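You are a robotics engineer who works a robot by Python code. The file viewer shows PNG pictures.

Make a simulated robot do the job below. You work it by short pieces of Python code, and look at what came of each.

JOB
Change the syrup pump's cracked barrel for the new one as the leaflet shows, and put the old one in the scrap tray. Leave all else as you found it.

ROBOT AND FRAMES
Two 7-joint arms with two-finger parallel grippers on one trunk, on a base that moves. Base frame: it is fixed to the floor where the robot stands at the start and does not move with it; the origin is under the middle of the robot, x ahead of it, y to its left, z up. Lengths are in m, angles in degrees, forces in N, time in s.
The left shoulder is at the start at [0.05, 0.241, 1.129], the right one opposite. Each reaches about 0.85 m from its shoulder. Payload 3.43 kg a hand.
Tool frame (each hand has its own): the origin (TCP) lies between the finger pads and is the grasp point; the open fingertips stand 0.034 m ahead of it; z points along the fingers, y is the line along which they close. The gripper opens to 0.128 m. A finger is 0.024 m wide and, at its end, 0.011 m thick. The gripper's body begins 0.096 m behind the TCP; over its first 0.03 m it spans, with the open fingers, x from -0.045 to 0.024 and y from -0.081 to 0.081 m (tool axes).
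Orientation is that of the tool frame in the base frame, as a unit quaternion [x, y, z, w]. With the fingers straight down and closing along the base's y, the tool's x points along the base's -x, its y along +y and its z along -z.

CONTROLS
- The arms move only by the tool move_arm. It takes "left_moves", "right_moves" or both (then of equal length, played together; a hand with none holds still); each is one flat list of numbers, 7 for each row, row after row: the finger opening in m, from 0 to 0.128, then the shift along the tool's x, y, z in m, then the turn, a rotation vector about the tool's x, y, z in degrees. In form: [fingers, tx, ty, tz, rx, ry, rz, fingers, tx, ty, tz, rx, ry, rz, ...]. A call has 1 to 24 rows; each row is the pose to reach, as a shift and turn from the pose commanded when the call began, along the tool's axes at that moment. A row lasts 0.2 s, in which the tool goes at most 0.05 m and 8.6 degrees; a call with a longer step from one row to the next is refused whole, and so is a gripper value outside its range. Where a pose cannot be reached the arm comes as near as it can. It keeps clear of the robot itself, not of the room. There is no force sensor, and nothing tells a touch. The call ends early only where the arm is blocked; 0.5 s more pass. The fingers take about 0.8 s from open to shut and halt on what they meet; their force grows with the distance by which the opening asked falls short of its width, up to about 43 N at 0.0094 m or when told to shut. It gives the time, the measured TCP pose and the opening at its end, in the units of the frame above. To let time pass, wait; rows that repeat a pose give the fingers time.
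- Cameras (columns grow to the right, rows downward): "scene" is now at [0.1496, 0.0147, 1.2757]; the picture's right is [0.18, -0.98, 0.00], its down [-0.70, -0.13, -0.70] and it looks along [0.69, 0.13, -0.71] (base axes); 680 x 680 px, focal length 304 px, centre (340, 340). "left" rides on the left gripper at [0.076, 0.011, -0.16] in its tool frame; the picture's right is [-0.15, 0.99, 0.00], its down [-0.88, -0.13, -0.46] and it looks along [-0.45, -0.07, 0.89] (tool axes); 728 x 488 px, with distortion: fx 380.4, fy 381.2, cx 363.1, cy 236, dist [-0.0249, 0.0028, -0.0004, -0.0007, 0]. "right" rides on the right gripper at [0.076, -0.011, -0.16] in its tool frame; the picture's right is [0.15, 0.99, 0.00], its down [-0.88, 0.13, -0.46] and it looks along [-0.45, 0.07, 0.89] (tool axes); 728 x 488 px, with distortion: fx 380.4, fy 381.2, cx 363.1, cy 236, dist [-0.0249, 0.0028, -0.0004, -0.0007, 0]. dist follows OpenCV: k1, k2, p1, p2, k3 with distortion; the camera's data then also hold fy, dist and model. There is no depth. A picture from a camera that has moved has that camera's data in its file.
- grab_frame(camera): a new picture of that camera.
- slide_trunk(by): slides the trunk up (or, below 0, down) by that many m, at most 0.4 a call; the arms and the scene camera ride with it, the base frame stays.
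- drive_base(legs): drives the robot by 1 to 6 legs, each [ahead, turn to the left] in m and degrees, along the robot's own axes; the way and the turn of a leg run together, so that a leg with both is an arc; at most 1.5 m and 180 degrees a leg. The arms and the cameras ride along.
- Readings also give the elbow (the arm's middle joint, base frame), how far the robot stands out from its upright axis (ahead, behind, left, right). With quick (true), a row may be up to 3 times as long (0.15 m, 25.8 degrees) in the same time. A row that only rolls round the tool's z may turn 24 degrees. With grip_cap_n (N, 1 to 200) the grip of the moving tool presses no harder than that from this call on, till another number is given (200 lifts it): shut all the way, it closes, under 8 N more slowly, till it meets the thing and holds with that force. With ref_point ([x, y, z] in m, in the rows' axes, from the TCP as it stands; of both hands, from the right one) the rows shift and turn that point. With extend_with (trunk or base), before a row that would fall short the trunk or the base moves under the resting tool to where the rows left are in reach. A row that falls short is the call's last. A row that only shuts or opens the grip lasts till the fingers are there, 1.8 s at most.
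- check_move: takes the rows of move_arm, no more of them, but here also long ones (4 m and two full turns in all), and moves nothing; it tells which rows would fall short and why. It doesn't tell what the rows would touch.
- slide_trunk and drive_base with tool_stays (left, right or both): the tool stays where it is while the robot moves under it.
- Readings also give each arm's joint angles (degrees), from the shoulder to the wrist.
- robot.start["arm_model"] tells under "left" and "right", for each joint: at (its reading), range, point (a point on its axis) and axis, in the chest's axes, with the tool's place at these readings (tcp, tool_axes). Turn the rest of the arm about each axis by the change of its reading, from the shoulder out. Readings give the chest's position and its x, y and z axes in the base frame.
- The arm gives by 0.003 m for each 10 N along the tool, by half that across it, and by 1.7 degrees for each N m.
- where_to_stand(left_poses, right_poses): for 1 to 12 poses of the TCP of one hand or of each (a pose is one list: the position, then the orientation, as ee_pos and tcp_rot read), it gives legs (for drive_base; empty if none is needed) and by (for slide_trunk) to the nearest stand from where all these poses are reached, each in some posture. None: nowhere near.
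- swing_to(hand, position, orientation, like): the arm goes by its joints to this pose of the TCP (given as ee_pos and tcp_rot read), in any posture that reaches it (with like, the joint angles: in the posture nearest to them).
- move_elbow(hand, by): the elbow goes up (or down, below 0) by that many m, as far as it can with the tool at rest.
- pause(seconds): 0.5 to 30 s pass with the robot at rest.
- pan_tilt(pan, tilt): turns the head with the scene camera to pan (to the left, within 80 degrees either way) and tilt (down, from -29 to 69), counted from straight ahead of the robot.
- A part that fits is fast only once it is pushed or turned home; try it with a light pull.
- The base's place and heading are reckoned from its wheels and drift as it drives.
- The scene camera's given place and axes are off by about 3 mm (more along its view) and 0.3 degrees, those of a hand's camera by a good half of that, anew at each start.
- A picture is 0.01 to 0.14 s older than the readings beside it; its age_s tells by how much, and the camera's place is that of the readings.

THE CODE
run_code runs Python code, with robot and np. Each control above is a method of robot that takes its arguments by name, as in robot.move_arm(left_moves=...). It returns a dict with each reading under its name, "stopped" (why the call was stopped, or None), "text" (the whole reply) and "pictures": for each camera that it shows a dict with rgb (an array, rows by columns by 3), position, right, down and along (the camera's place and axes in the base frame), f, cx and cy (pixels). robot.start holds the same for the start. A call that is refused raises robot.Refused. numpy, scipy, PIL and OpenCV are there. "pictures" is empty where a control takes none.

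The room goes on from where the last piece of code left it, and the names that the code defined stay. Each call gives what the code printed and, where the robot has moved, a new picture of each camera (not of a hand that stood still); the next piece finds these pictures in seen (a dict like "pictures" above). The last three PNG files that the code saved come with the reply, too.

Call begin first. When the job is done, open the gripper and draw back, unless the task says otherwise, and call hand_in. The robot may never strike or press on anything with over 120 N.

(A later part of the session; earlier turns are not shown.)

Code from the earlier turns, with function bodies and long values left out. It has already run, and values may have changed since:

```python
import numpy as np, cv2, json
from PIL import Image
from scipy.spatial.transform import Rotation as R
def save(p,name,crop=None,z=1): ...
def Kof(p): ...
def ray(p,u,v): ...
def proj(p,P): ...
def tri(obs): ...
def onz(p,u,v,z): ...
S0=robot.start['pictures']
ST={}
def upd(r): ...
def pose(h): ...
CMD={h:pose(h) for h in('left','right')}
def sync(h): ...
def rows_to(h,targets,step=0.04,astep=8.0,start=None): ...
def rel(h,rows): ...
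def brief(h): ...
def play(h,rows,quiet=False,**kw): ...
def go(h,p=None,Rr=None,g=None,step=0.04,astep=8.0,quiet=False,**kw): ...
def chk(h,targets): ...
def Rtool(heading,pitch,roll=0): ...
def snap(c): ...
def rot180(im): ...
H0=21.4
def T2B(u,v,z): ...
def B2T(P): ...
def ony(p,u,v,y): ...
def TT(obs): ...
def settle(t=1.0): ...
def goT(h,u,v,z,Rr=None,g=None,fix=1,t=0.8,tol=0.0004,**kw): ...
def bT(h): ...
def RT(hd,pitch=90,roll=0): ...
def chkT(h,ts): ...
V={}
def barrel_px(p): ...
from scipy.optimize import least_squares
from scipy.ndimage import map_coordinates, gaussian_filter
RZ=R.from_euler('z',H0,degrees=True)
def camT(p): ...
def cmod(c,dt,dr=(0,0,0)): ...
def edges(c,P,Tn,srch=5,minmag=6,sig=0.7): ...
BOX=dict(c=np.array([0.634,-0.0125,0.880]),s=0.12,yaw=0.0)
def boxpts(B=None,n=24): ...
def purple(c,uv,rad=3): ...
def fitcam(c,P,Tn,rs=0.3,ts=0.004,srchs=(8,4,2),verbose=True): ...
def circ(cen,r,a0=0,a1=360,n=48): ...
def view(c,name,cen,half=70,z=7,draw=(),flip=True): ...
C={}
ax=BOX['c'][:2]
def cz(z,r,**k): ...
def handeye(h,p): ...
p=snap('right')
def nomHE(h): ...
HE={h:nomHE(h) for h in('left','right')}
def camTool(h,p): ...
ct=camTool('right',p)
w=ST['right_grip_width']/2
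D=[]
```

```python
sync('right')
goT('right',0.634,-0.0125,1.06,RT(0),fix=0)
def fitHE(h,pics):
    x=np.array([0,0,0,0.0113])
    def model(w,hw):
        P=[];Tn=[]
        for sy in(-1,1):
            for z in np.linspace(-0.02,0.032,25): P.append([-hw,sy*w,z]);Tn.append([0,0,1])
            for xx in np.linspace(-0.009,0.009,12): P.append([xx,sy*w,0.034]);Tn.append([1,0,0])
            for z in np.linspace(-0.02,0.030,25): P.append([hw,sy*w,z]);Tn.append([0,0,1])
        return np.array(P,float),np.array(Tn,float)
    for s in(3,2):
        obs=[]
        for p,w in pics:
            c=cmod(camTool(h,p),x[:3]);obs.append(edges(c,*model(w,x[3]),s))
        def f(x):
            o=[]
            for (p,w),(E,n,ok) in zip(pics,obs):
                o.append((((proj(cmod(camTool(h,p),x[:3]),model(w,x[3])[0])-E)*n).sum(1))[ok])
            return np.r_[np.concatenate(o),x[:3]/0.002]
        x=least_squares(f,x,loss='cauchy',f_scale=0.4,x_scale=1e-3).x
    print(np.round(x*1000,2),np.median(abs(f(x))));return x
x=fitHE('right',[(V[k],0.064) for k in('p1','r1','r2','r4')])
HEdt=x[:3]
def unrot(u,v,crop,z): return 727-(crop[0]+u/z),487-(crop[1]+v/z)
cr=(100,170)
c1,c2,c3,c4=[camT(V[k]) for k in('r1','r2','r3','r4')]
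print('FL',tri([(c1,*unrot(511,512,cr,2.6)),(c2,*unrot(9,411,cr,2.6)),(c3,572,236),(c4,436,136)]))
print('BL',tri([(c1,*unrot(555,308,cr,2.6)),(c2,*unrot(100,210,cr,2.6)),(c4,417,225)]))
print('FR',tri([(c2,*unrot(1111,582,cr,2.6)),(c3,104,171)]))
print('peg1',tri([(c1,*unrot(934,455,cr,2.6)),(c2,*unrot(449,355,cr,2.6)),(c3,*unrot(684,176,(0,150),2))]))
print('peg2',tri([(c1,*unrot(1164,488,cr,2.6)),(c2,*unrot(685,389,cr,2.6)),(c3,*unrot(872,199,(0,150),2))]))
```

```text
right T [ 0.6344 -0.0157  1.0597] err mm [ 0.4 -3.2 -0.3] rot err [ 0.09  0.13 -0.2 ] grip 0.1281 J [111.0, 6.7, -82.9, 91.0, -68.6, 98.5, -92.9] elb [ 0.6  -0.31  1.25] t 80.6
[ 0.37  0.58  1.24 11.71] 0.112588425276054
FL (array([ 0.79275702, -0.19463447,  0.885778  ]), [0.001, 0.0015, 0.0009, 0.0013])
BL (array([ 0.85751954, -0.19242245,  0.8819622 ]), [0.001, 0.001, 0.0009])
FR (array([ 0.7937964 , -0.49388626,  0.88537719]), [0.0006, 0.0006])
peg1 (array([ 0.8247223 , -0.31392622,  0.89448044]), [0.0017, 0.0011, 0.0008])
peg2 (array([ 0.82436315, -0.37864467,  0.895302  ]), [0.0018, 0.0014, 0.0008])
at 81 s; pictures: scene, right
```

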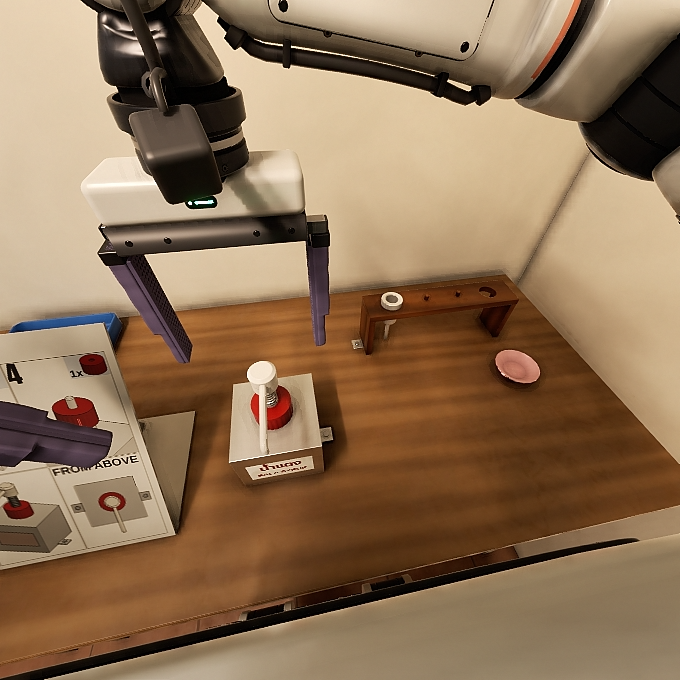

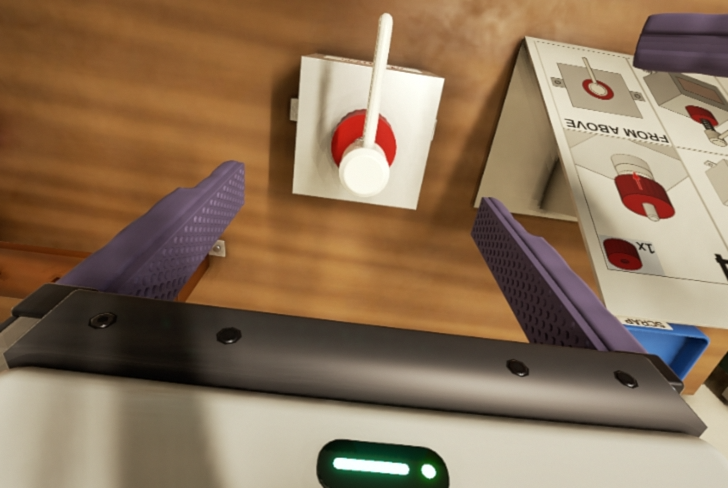

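```python
HE['right']['position']=HE['right']['position']+HEdt
RACK=dict(c=np.array([0.825,-0.345,0.885]),L=0.30,W=0.064,yaw=0.0)
def rackpts(B=None,front=True):
    B=B or RACK;a,b=B['W']/2,B['L']/2;P=[];Tn=[]
    for sx in(-1,1):
        if sx>0 or front:
            P+=[[sx*a,x,0] for x in np.linspace(-b*0.98,b*0.98,60)];Tn+=[[0,1,0]]*60
        P+=[[x,sx*b,0] for x in np.linspace(-a*0.9,a*0.9,20)];Tn+=[[1,0,0]]*20
    Ry=R.from_euler('z',B['yaw'],degrees=True)
    return Ry.apply(np.array(P,float))+B['c'],Ry.apply(np.array(Tn,float))
cs=[camT(V[k]) for k in('r1','r2','r3','r4')]
x=np.r_[0.30,0.064,0.0,np.zeros(24)]
def mk(x): return dict(c=RACK['c'],L=x[0],W=x[1],yaw=x[2])
def cm(i,x): return cmod(cs[i],x[3+6*i:6+6*i],x[6+6*i:9+6*i])
for s in(6,3,2):
    obs=[]
    for i in range(4):
        E,n,ok=edges(cm(i,x),*rackpts(mk(x)),s);obs.append((E,n,ok&~purple(cs[i],E)))
    def f(x):
        o=[(((proj(cm(i,x),rackpts(mk(x))[0])-E)*n).sum(1))[ok] for i,(E,n,ok) in enumerate(obs)]
        y=x[3:].reshape(4,6)
        return np.r_[np.concatenate(o),((y[:,:3]-y[:,:3].mean(0))/0.0008*0.5).ravel(),(y[:,:3].mean(0)/0.005*0.5),(y[:,3:]/0.2*0.5).ravel()]
    x=least_squares(f,x,loss='cauchy',f_scale=0.5,x_scale=np.r_[1e-3,1e-3,0.2,np.tile([1e-3]*3+[0.2]*3,4)]).x
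print(x[:3],np.round(x[3:].reshape(4,6)*[1000,1000,1000,1,1,1],2),np.median(abs(f(x))))
RACK=mk(x)
for i,k in enumerate(('r1','r2','r3','r4')): C[k]=cm(i,x)
def rp(dv,dz=0,du=0): return RACK['c']+R.from_euler('z',RACK['yaw'],degrees=True).apply([du,dv,dz])
D=[rackpts()[0],circ(rp(0.0975,0.012),0.02)[0],circ(rp(0.0975,0.012),0.0115)[0],np.r_[circ(rp(0.0325,0.01),0.004,n=12)[0],circ(rp(-0.0325,0.01),0.004,n=12)[0]],circ(rp(-0.0975),0.017)[0],np.r_[circ(rp(0.0325),0.004,n=12)[0],circ(rp(-0.0325),0.004,n=12)[0]]]
view(C['r2'],'a.png',rp(0),(230,70),3.5,D);view(C['r3'],'b.png',rp(0.04,-0.03),(130,100),6,D);view(C['r4'],'c.png',rp(0.04),(150,60),5.3,D)
```

```text
[ 0.29343573  0.06444206 -0.1155268 ] [[ 1.36 -4.05 -6.82 -0.03 -0.4  -0.07]
 [ 2.18 -2.81 -7.32  0.5   0.03  0.04]
 [ 0.74 -3.17 -7.65  0.25 -1.03  0.22]
 [ 1.71 -4.38 -7.11  0.01 -0.45 -0.05]] 0.23267527867080065
at 81 s; pictures: a.png, b.png, c.png
```

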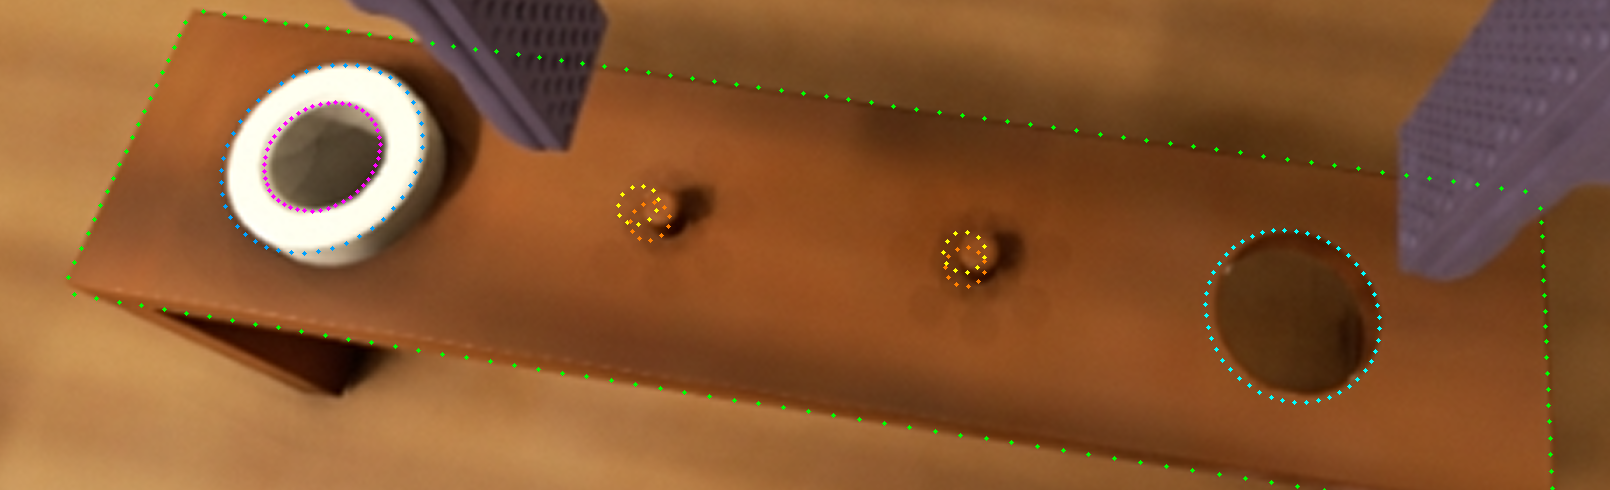

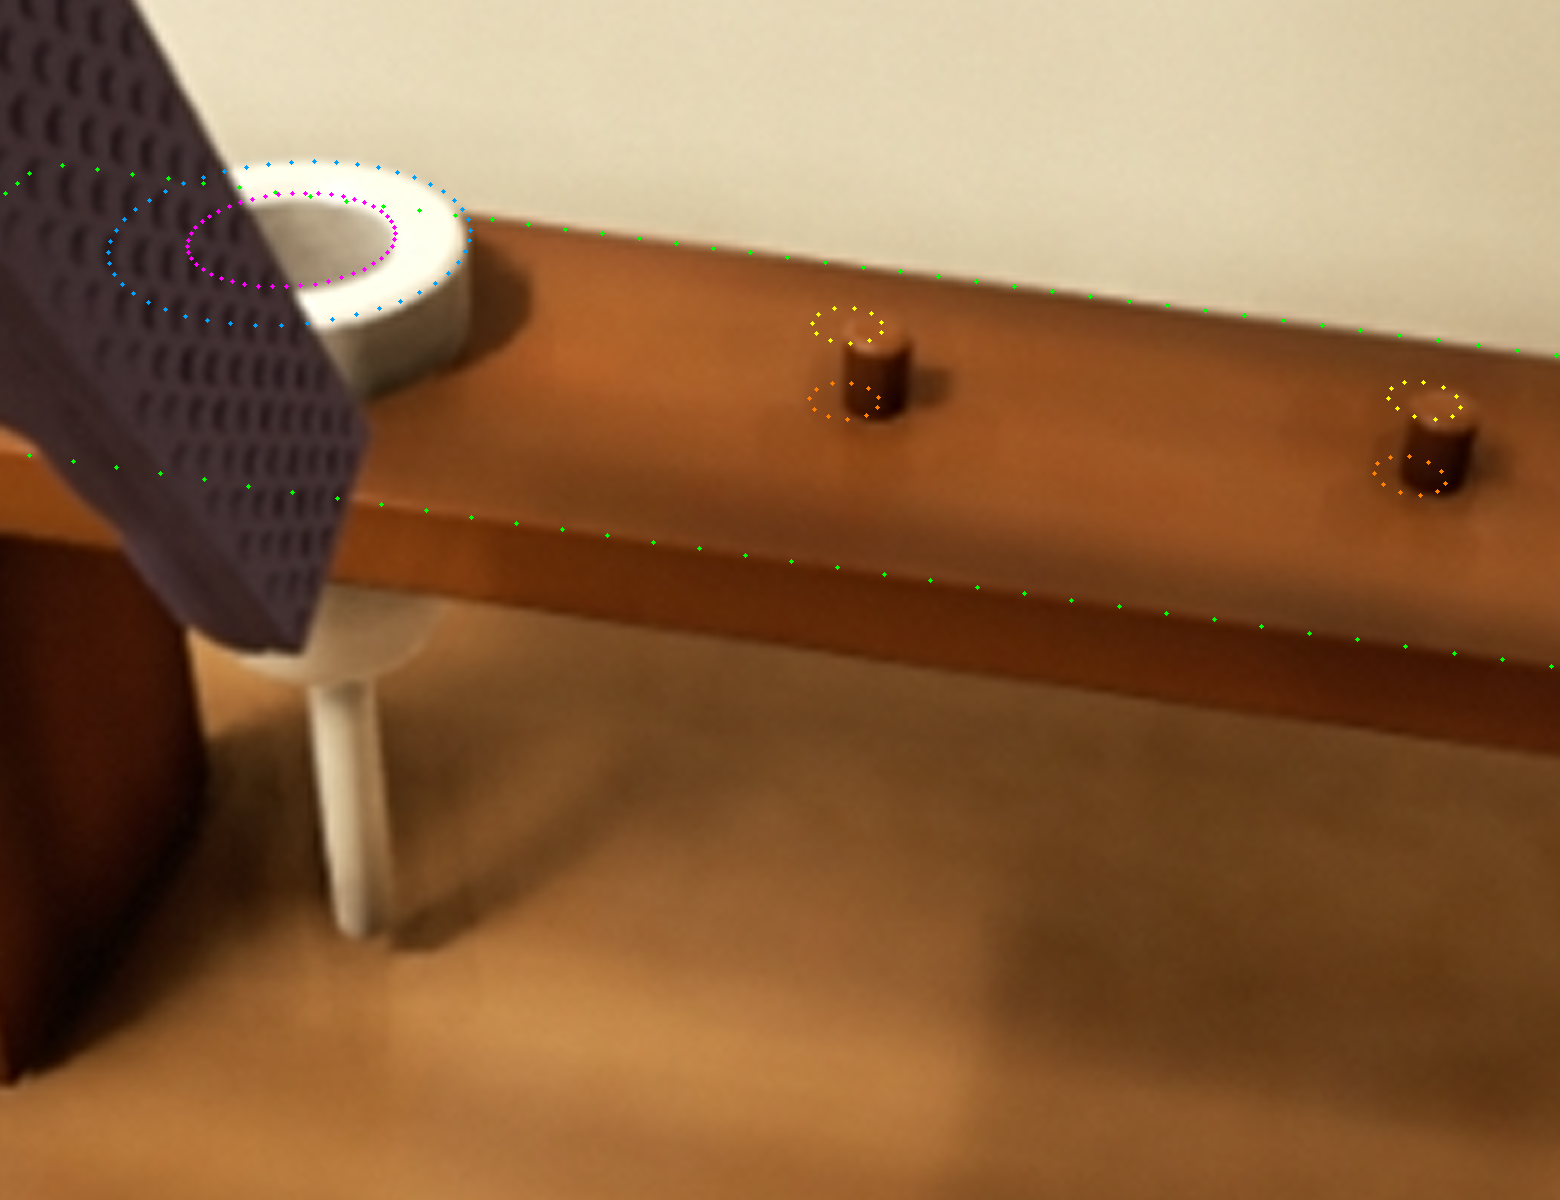

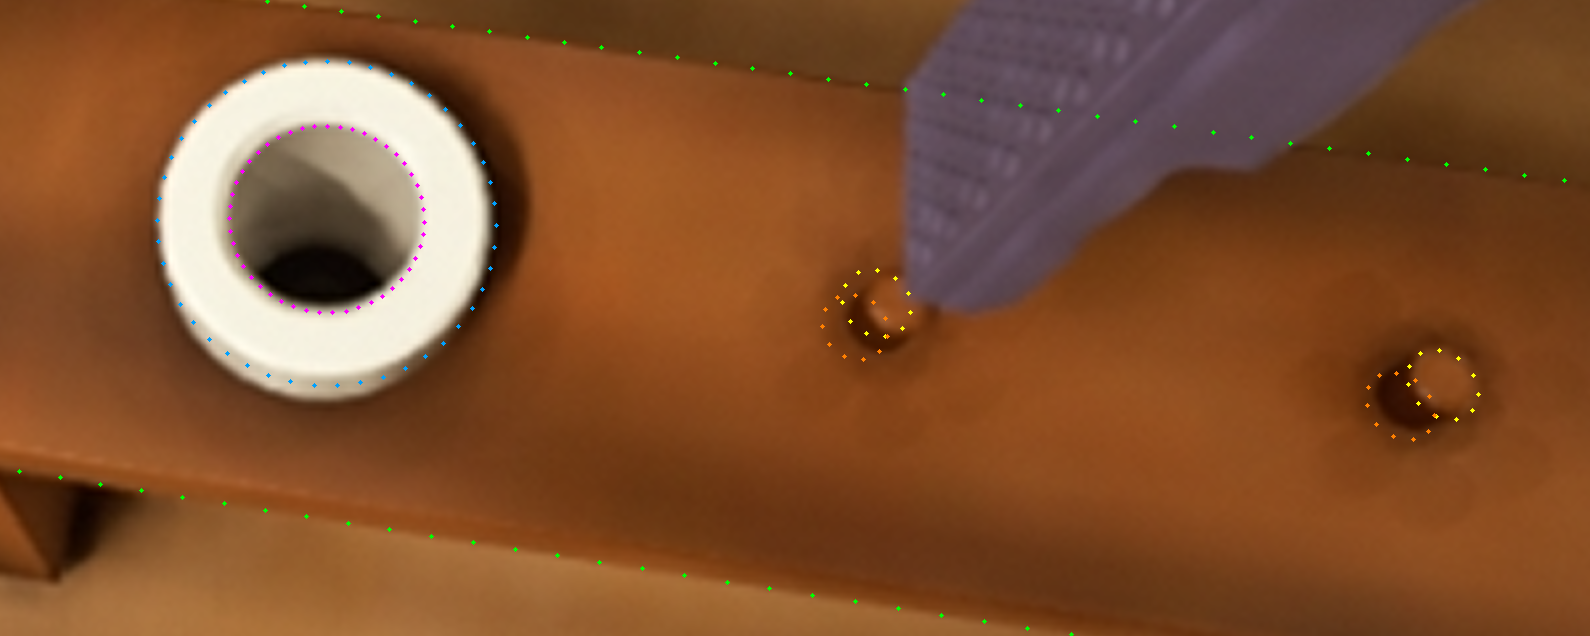

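```python
RACK=dict(c=np.array([0.825,-0.345,0.885]),L=0.30,W=0.060,yaw=0.0,th=0.011)
def rackpts(B=None,top=False):
    B=B or RACK;a,b=B['W']/2,B['L']/2;P=[];Tn=[]
    P+=[[a,x,0] for x in np.linspace(-b*0.98,b*0.98,60)];Tn+=[[0,1,0]]*60
    P+=[[-a,x,-B['th']] for x in np.linspace(-b*0.88,b*0.88,60)];Tn+=[[0,1,0]]*60
    if top: P+=[[-a,x,0] for x in np.linspace(-b*0.88,b*0.88,60)];Tn+=[[0,1,0]]*60
    for sx in(-1,1):
        P+=[[x,sx*b,0] for x in np.linspace(-a*0.9,a*0.9,20)];Tn+=[[1,0,0]]*20
    Ry=R.from_euler('z',B['yaw'],degrees=True)
    return Ry.apply(np.array(P,float))+B['c'],Ry.apply(np.array(Tn,float))
x=np.r_[0.30,0.062,0.0,np.zeros(24),0.011]
def mk(x): return dict(c=RACK['c'],L=x[0],W=x[1],yaw=x[2],th=x[-1])
for s in(6,4,2,2):
    obs=[]
    for i in range(4):
        E,n,ok=edges(cm(i,x),*rackpts(mk(x),i==2),s);obs.append((E,n,ok&~purple(cs[i],E)))
    def f(x):
        o=[(((proj(cm(i,x),rackpts(mk(x),i==2)[0])-E)*n).sum(1))[ok] for i,(E,n,ok) in enumerate(obs)]
        y=x[3:27].reshape(4,6)
        return np.r_[np.concatenate(o),((y[:,:3]-y[:,:3].mean(0))/0.0008*0.5).ravel(),(y[:,:3].mean(0)/0.005*0.5),(y[:,3:]/0.2*0.5).ravel()]
    x=least_squares(f,x,loss='cauchy',f_scale=max(0.5,s/4),x_scale=np.r_[1e-3,1e-3,0.2,np.tile([1e-3]*3+[0.2]*3,4),1e-3]).x
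print(x[:3],x[-1],np.round(x[3:27].reshape(4,6)*[1000,1000,1000,1,1,1],2),np.median(abs(f(x))))
RACK=mk(x)
for i,k in enumerate(('r1','r2','r3','r4')): C[k]=cm(i,x)
def fitcircle(cams,cen,r,free=(0,1,2,3),srchs=(5,3,2),arcs=None,verbose=True,minmag=6):
    x0=np.r_[cen,r].astype(float);x=x0.copy();free=list(free)
    arcs=arcs or [(0,360)]*len(cams)
    for s in srchs:
        obs=[]
        for c,a in zip(cams,arcs):
            E,n,ok=edges(c,*circ(x[:3],x[3],*a),s,minmag=minmag);obs.append((E,n,ok&~purple(c,E,2)))
        def f(y):
            xx=x.copy();xx[free]=y
            return np.concatenate([(((proj(c,circ(xx[:3],xx[3],*a)[0])-E)*n).sum(1))[ok] for c,a,(E,n,ok) in zip(cams,arcs,obs)])
        sol=least_squares(f,x[free],loss='cauchy',f_scale=max(0.4,s/5),x_scale=1e-3);x[free]=sol.x
    if verbose: print('circle',np.round(x,4),'med',round(float(np.median(abs(sol.fun))),2),'n',len(sol.fun))
    return x
cl=[C[k] for k in('r1','r2','r3','r4')]
nb=fitcircle(cl,rp(0.1,0.012),0.02);nbi=fitcircle(cl,nb[:3],0.0115)
hole=fitcircle([C['r2'],C['r4']],rp(-0.1),0.016,free=(0,1,3))
pg1=tri([(C['r1'],*unrot(934,455,cr,2.6)),(C['r2'],*unrot(449,355,cr,2.6)),(C['r3'],*unrot(684,176,(0,150),2))]);pg2=tri([(C['r1'],*unrot(1164,488,cr,2.6)),(C['r2'],*unrot(685,389,cr,2.6)),(C['r3'],*unrot(872,199,(0,150),2))]);print(pg1,pg2)
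pg1,pg2=pg1[0],pg2[0]
D=[rackpts(top=True)[0],circ(nb[:3],nb[3])[0],circ(nbi[:3],nbi[3])[0],np.r_[circ(pg1,0.0038,n=12)[0],circ(pg2,0.004,n=12)[0]],circ(hole[:3],hole[3])[0],np.r_[circ([*pg1[:2],.885],0.0038,n=12)[0],circ([*pg2[:2],.885],0.004,n=12)[0]]]
view(C['r2'],'a.png',rp(0),(230,70),3.5,D);view(C['r3'],'b.png',rp(0.04,-0.03),(130,100),6,D);view(C['r4'],'c.png',rp(0.04),(150,60),5.3,D)
```

```text
[ 0.29957999  0.06394591 -0.05514585] 0.011766797564178162 [[-0.4  -2.52 -0.42  0.02 -0.21 -0.03]
 [-0.51 -1.8  -1.27  0.16  0.02  0.01]
 [-0.87 -1.91 -1.14  0.05 -0.05  0.08]
 [-0.4  -2.93 -0.16  0.01 -0.17  0.02]] 0.17561513949554283
circle [ 0.8248 -0.2454  0.8965  0.0201] med 0.15 n 167
circle [ 0.8249 -0.2454  0.8959  0.0118] med 0.13 n 186
circle [ 0.8248 -0.445   0.885   0.0164] med 0.26 n 96
(array([ 0.8245915 , -0.31561667,  0.8936952 ]), [0.0005, 0.0004, 0.0003]) (array([ 0.82421249, -0.38034092,  0.89452079]), [0.0006, 0.0006, 0.0004])
at 81 s; pictures: a.png, b.png, c.png
```

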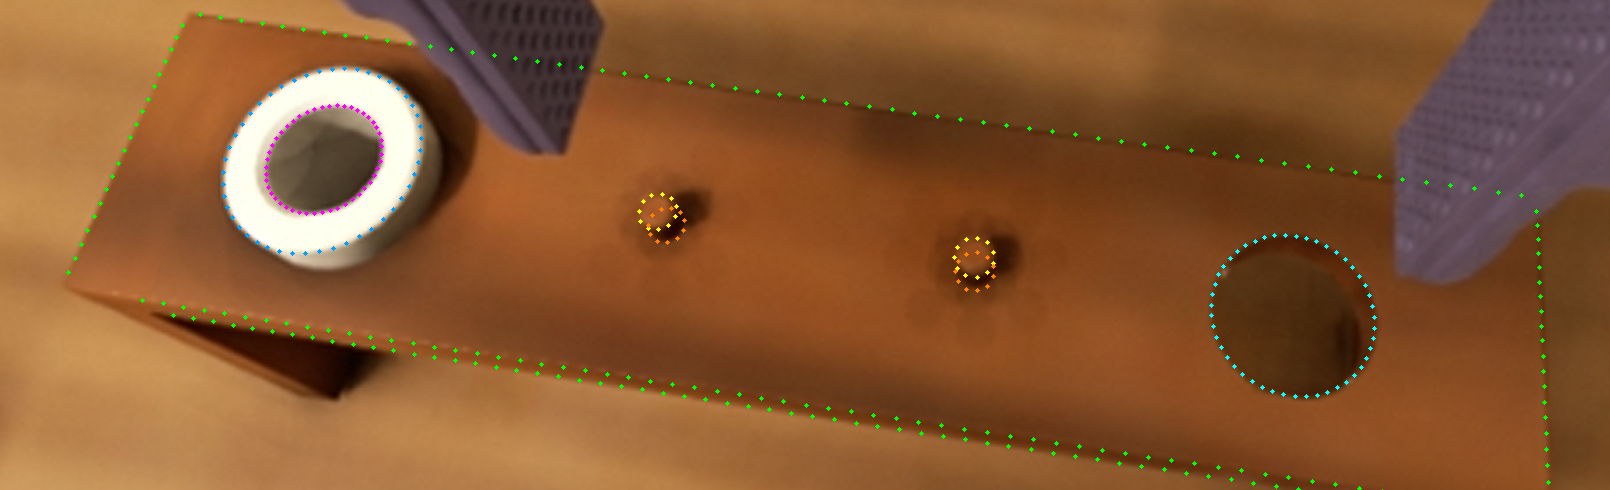

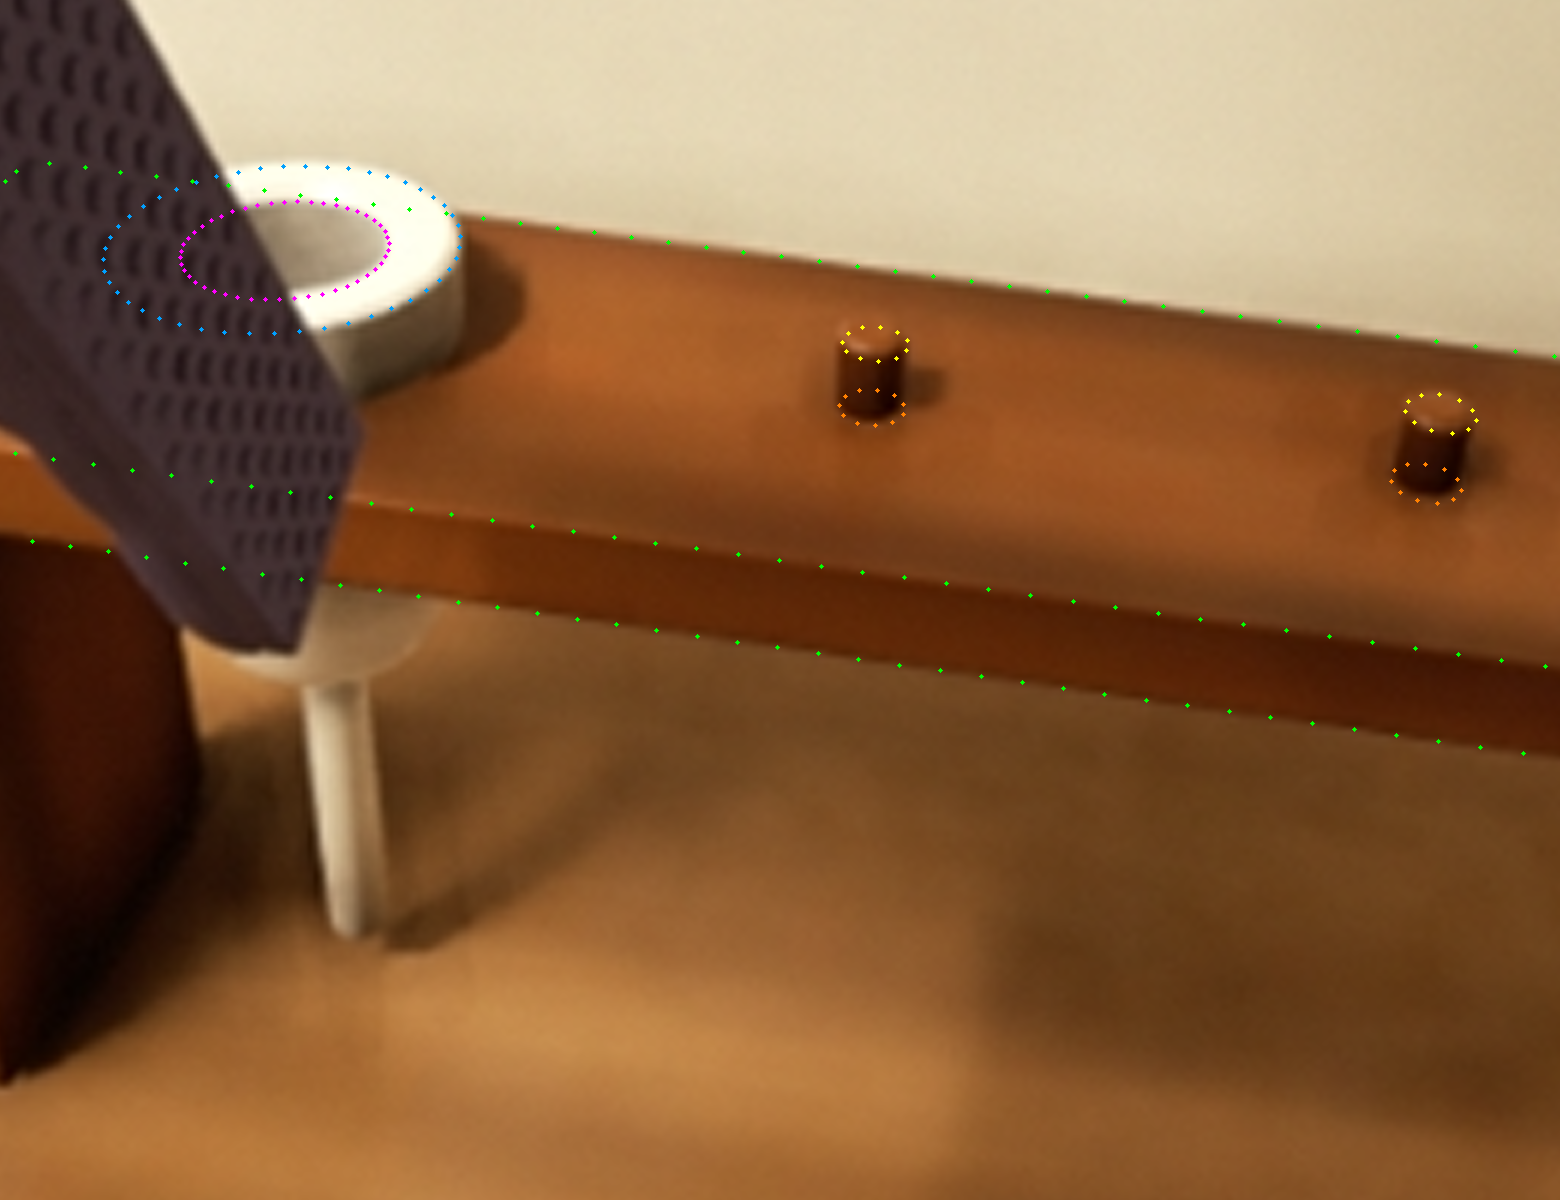

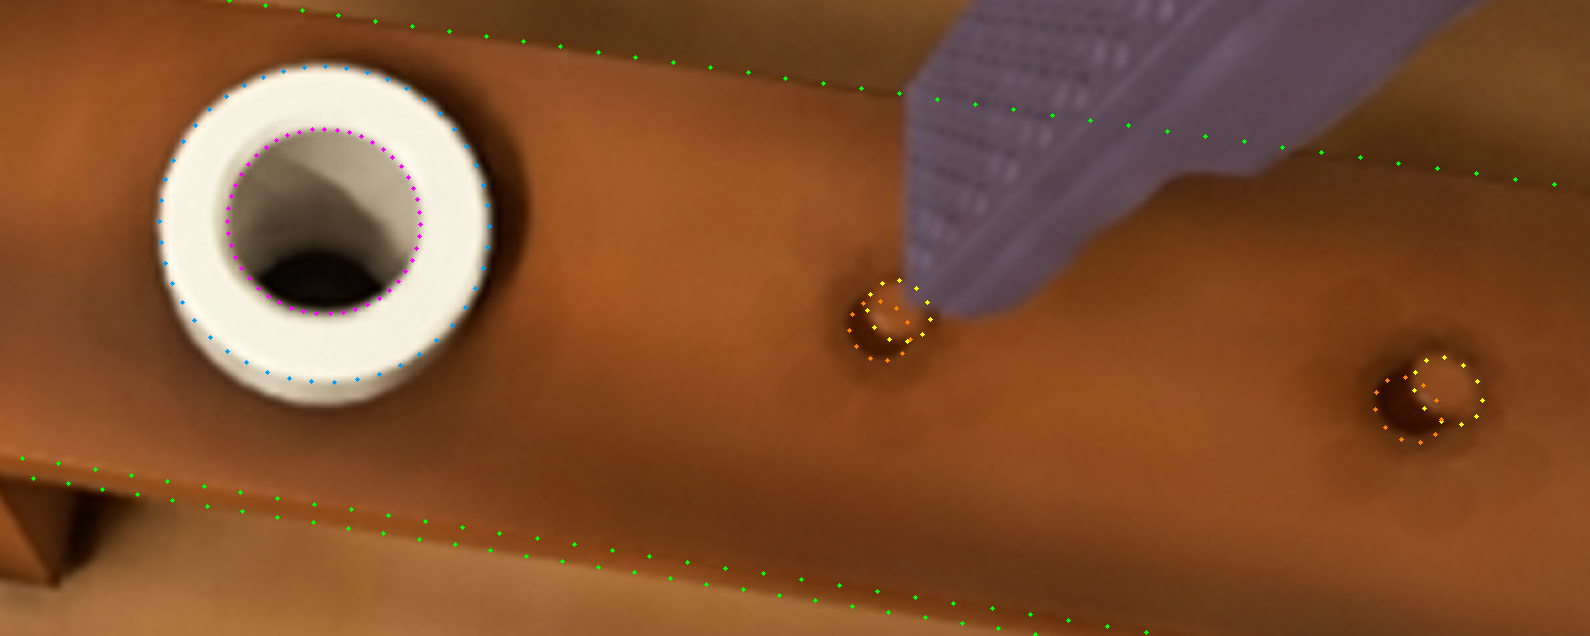

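```python
RACK.update(L=0.30,W=0.064,th=0.012,yaw=0.0)
OFF={'box':np.array([-0.001,0,0.003]),'rack':np.array([-0.0005,-0.0025,-0.0005]),'Lbox':np.array([-0.001,-0.001,0.001])}
LAST={}
def axes(c): return np.stack([c['right'],c['down'],c['along']],1)
def loc(ref='box',h='right',p=None,verbose=True):
    p=p or snap(h);key=ref if h=='right' else 'L'+ref
    c0=camT(p);c=cmod(c0,OFF[key])
    P,Tn=boxpts() if ref=='box' else rackpts()
    c=fitcam(c,P,Tn,rs=0.15,ts=0.003,srchs=(6,3,2),verbose=False)
    E,n,ok=edges(c,P,Tn,2);ok&=~purple(c,E);res=((proj(c,P)-E)*n).sum(1);good=int((ok&(abs(res)<0.7)).sum())
    OFF[key]=0.5*OFF[key]+0.5*(c['position']-c0['position'])
    Rt=R.from_matrix(axes(c))*R.from_matrix(axes(HE[h])).inv()
    pos=c['position']-Rt.apply(HE[h]['position'])
    LAST[h]=dict(c=c,pos=pos,R=Rt,good=good)
    if verbose:
        tilt=(Rt*(RZ.inv()*CMD[h][1]).inv()).as_rotvec(degrees=True)
        print(' loc',ref,np.round(pos,4),'tilt',np.round(tilt,2),'good',good,'/',len(P),'dt',np.round((c['position']-c0['position'])*1000,1),'cmd',B2T(CMD[h][0]),'read',B2T(pose(h)[0]))
    return pos
def mv(d,h='right',t=0.7,step=0.02,g=None,**kw):
    r=go(h,CMD[h][0]+RZ.apply(np.array(d,float)),g=g,step=step,quiet=True,**kw)
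    if t: settle(t)
    return r
def servo(tgt,ref='box',h='right',n=4,tol=0.0004,useZ=True,maxd=0.012):
    tgt=np.array(tgt,float)
    for i in range(n+1):
        pos=loc(ref,h);d=tgt-pos
        if not useZ: d[2]=0
        if (np.linalg.norm(d[:2])<tol and abs(d[2])<2*tol) or i==n: break
        if np.linalg.norm(d)>maxd or LAST[h]['good']<30: print('servo: too far/bad',d);break
        mv(d*(1.0 if i==0 else 0.8),h)
    return pos
AX=BOX['c'][:2].copy()
go('right',g=0.07,quiet=True)
goT('right',*AX,1.035,RT(0),fix=0)
servo([*AX,1.035])
view(LAST['right']['c'],'a.png',[*AX,0.95],(130,110),5,[boxpts()[0],cz(0.983,0.0135),cz(0.911,0.0268)])
```

```text
right T [ 0.6321 -0.0156  1.0337] err mm [-1.9 -3.1 -1.3] rot err [ 0.09  0.13 -0.2 ] grip 0.0702 J [108.8, 7.3, -84.5, 93.6, -70.7, 96.3, -91.8] elb [ 0.6  -0.31  1.23] t 83.0
 loc box [ 0.6325 -0.0143  1.0385] tilt [ 0.15  0.23 -0.18] good 84 / 96 dt [-1.1  1.4  3.9] cmd [ 0.634  -0.0125  1.035 ] read [ 0.6321 -0.0156  1.0337]
 loc box [ 0.6345 -0.0138  1.0345] tilt [ 0.2   0.19 -0.15] good 84 / 96 dt [-1.1  0.8  1.9] cmd [ 0.6355 -0.0107  1.0315] read [ 0.6344 -0.0155  1.0313]
 loc box [ 0.6339 -0.0112  1.0344] tilt [ 0.04  0.18 -0.14] good 84 / 96 dt [-0.2  0.6  2.7] cmd [ 0.6351 -0.0097  1.032 ] read [ 0.6334 -0.0133  1.0313]
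 loc box [ 0.6346 -0.013   1.0344] tilt [ 0.25  0.16 -0.15] good 84 / 96 dt [-0.1  1.   2.5] cmd [ 0.6352 -0.0108  1.0325] read [ 0.6347 -0.0151  1.0306]
 loc box [ 0.6337 -0.0124  1.0355] tilt [ 0.1   0.21 -0.16] good 84 / 96 dt [0.5 1.2 3.1] cmd [ 0.6347 -0.0104  1.033 ] read [ 0.6336 -0.0139  1.0318]
at 88 s; pictures: scene, right, a.png
```

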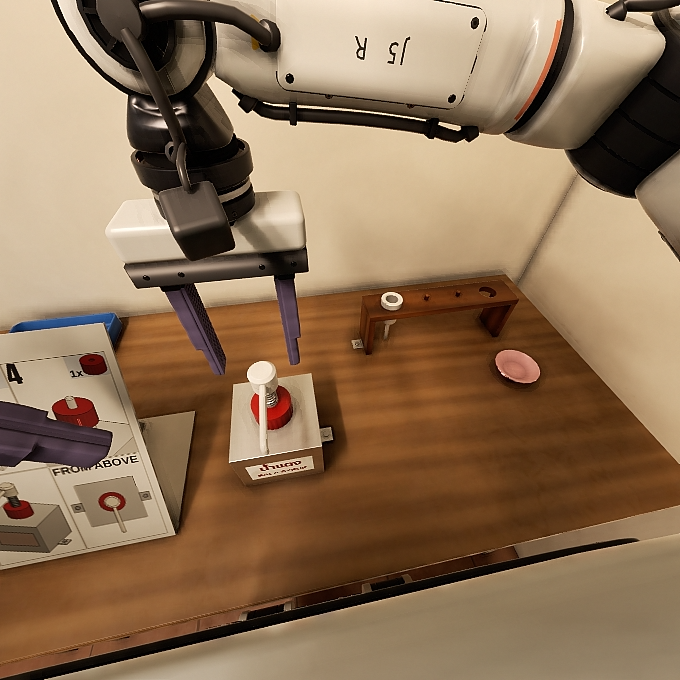

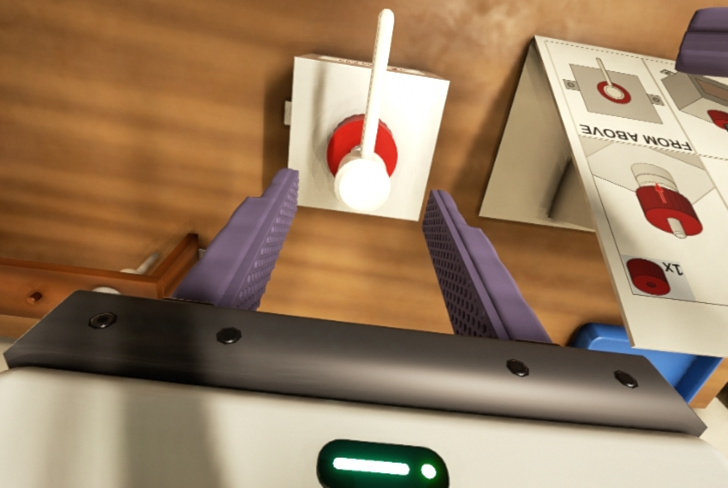

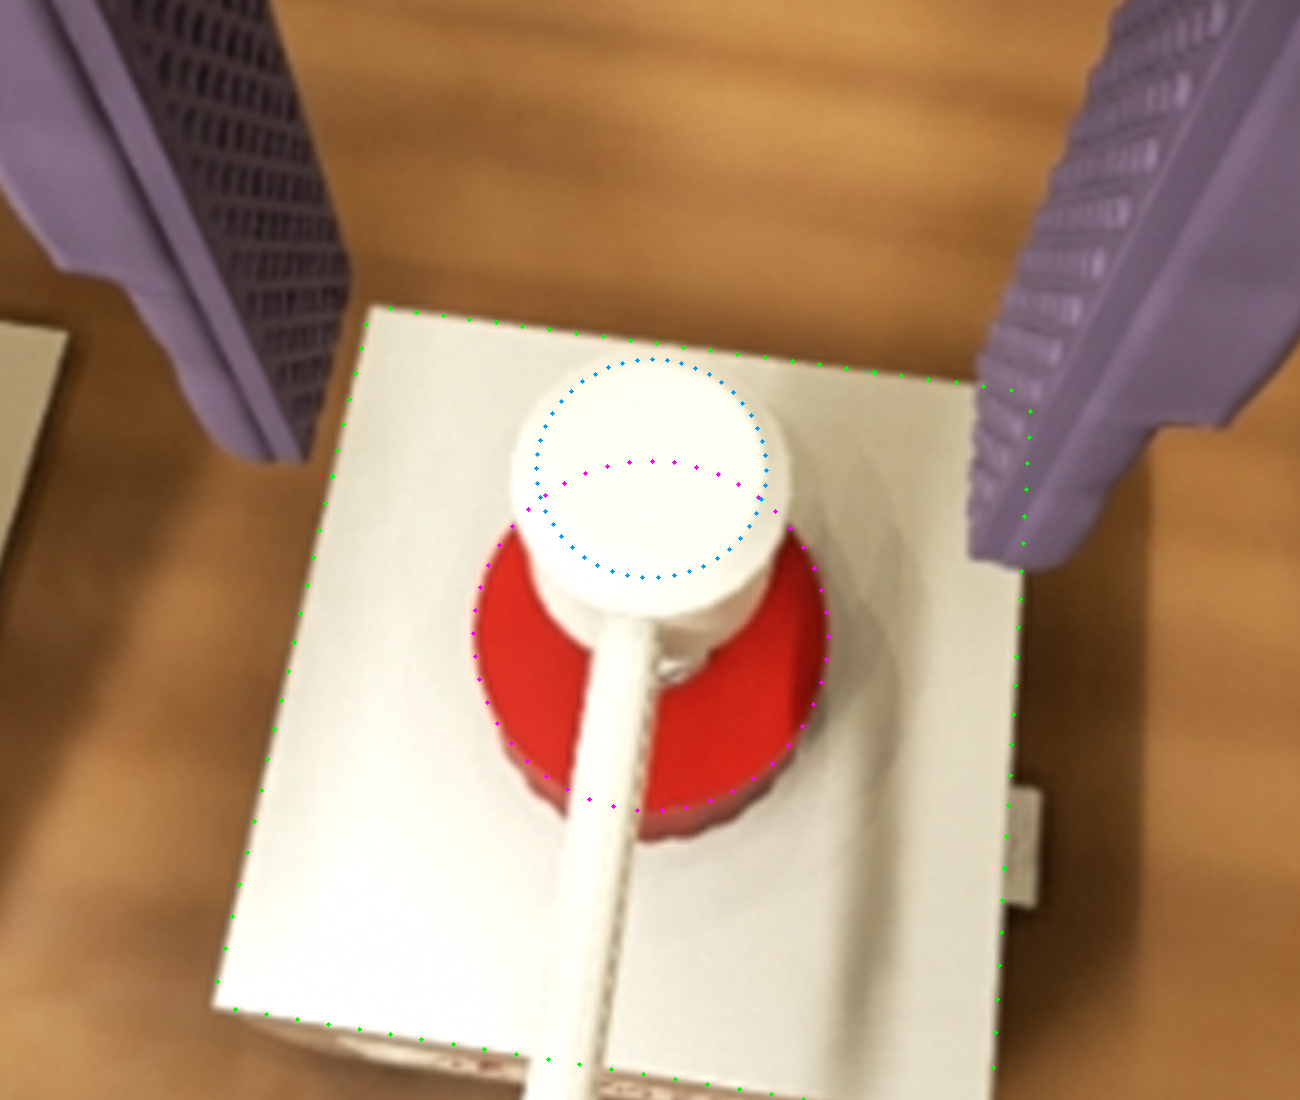

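```python
mv([0,0,0.991-1.0355],g=0.05)
servo([*AX,0.991],n=3)
def grip(w,h='right',cap=None,t=0.6):
    kw={} if cap is None else dict(grip_cap_n=cap)
    r=play(h,[(CMD[h][0],CMD[h][1],w)],quiet=True,**kw);settle(t);print(' grip',ST[h+'_grip_width']);return r
def both(name,z=0.93,ref='box',draw=(),half=(100,100),zoom=4,cen=None):
    cen=[*AX,z] if cen is None else cen
    a=view(LAST['right']['c'],None,cen,half,zoom,draw)
    pl=snap('left');c=fitcam(cmod(camT(pl),OFF['Lbox']),*boxpts(),rs=0.2,verbose=False);LAST['lc']=c
    b=view(c,None,cen,half,zoom,draw)
    Image.fromarray(np.hstack([a,b])).save(name)
both('a.png',0.95)
grip(0.0,cap=35)
loc()
both('b.png',0.95)
```

```text
loc box [ 0.6332 -0.0114  0.9908] tilt [ 0.1   0.21 -0.17] good 62 / 96 dt [-0.7  0.5  1.7] cmd [ 0.6347 -0.0104  0.9885] read [ 0.6343 -0.0128  0.9885]
 loc box [ 0.6339 -0.0125  0.9907] tilt [ 0.07  0.19 -0.15] good 63 / 96 dt [-0.2  1.8  2.8] cmd [ 0.6355 -0.0115  0.9887] read [ 0.6343 -0.014   0.988 ]
 grip 0.0322
 loc box [ 0.6339 -0.0125  0.9907] tilt [ 0.09  0.19 -0.13] good 68 / 96 dt [-0.1  1.8  2.8] cmd [ 0.6355 -0.0115  0.9887] read [ 0.6343 -0.014   0.988 ]
at 93 s; pictures: scene, right, a.png, b.png
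```

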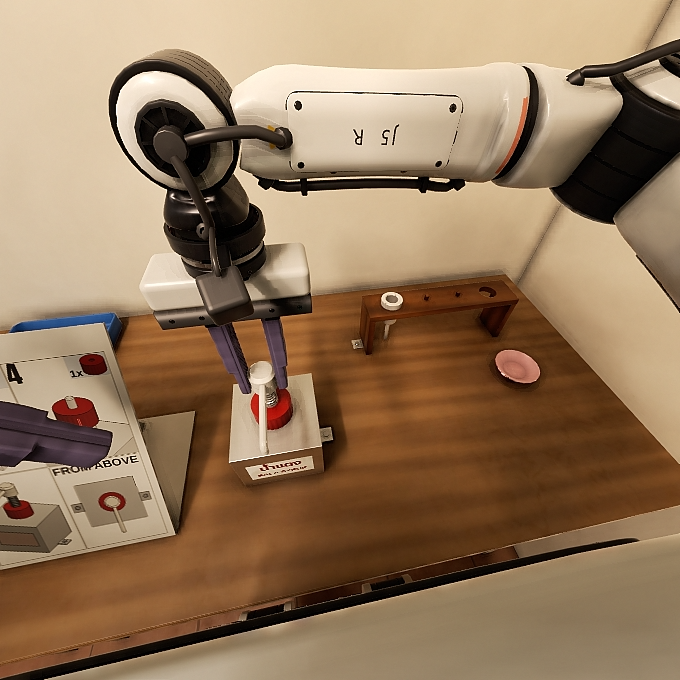

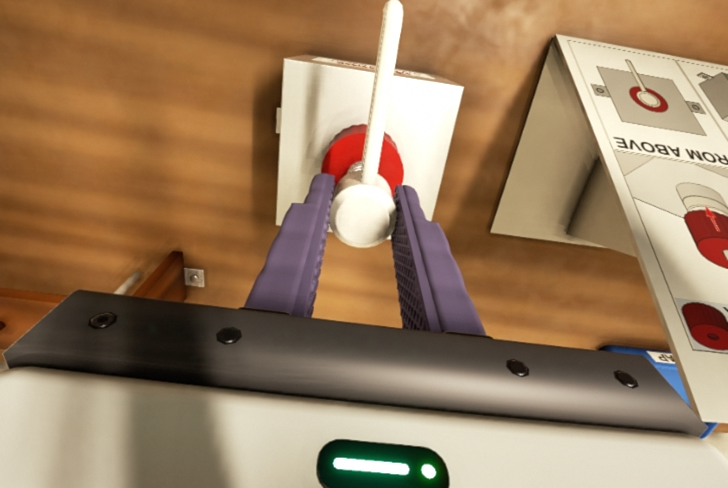

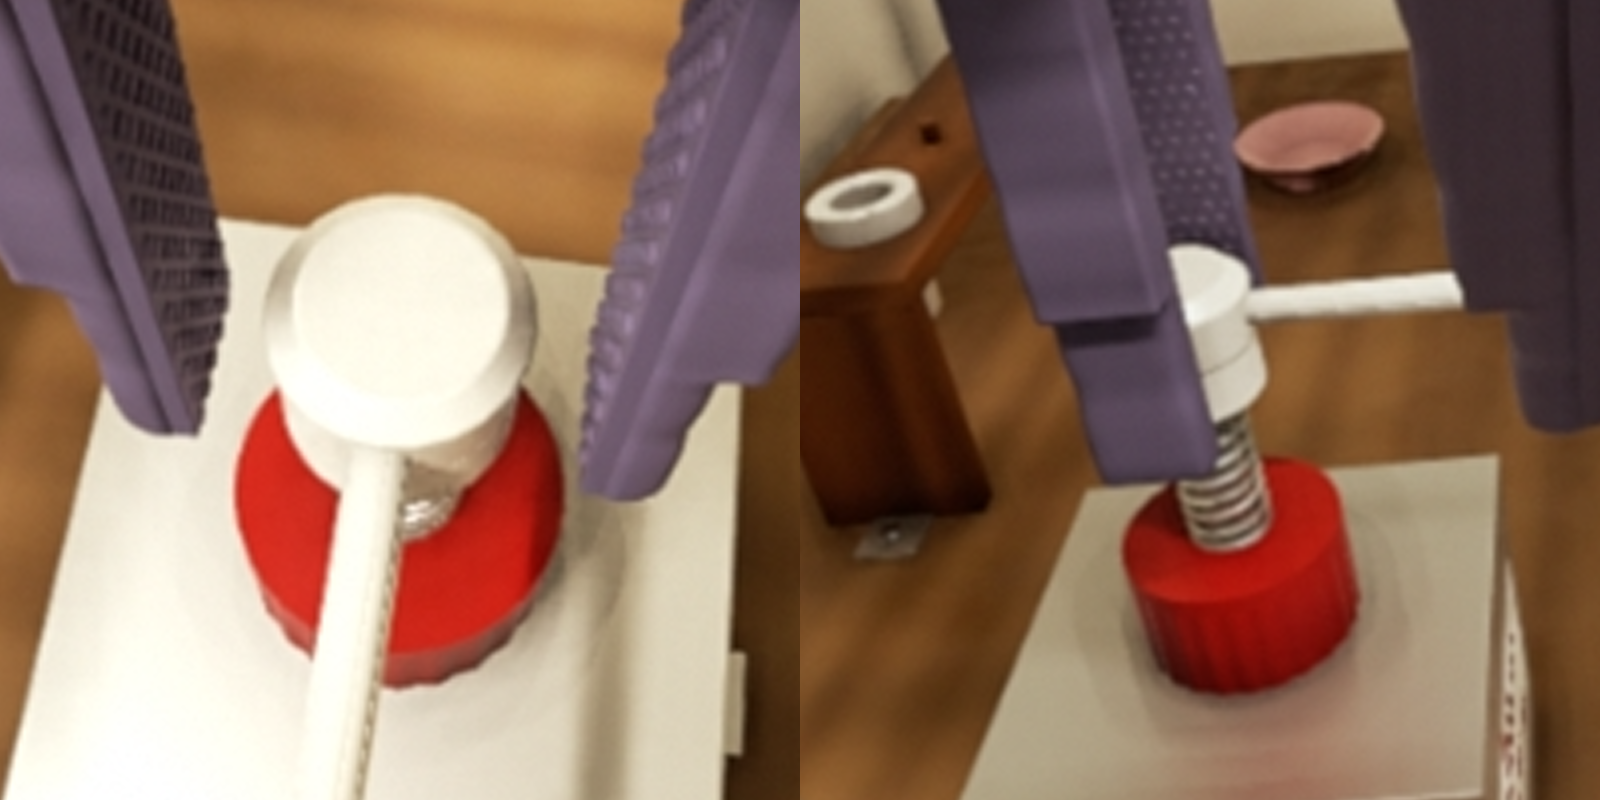

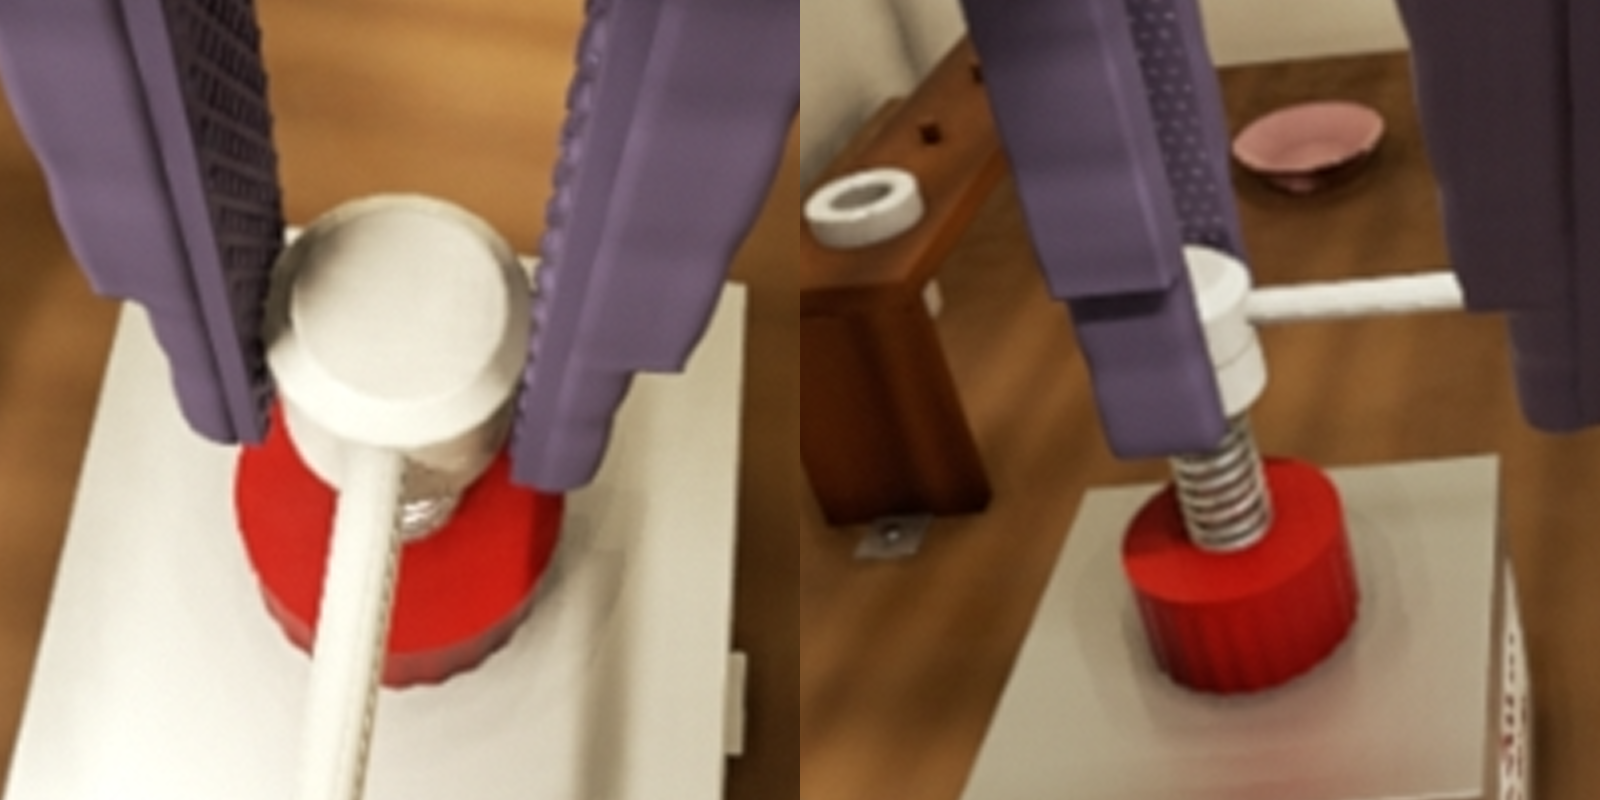

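```python
REF={'head':dict(LAST['right'])};REF['head_l']=LAST['lc']
z0=LAST['right']['pos'][2];c0=CMD['right'][0][2]
for i in range(4):
    mv([0,0,0.002]);p=loc()
    lag=(CMD['right'][0][2]-c0)-(p[2]-z0);print('  lag mm',round(lag*1000,1))
    if lag>0.005:break
both('a.png',0.95)
```

```text
loc box [ 0.6341 -0.0125  0.9915] tilt [ 0.09  0.25 -0.12] good 67 / 96 dt [-1.5  0.5  2.4] cmd [ 0.6355 -0.0115  0.9907] read [ 0.6336 -0.0139  0.9883]
  lag mm 1.1
 loc box [ 0.6342 -0.0127  0.9929] tilt [ 0.18  0.22 -0.14] good 67 / 96 dt [-1.4  0.3  3.2] cmd [ 0.6355 -0.0115  0.9927] read [ 0.633  -0.0138  0.9894]
  lag mm 1.7
 loc box [ 0.634  -0.0127  0.9959] tilt [ 0.15  0.17 -0.11] good 66 / 96 dt [-0.2  0.6  2.1] cmd [ 0.6355 -0.0115  0.9947] read [ 0.6347 -0.0148  0.9924]
  lag mm 0.8
 loc box [ 0.6342 -0.0116  0.9986] tilt [-0.02  0.2  -0.11] good 66 / 96 dt [-0.3  1.5  2.1] cmd [ 0.6355 -0.0115  0.9967] read [ 0.634  -0.0132  0.9959]
  lag mm 0.1
at 98 s; pictures: scene, right, a.png
```

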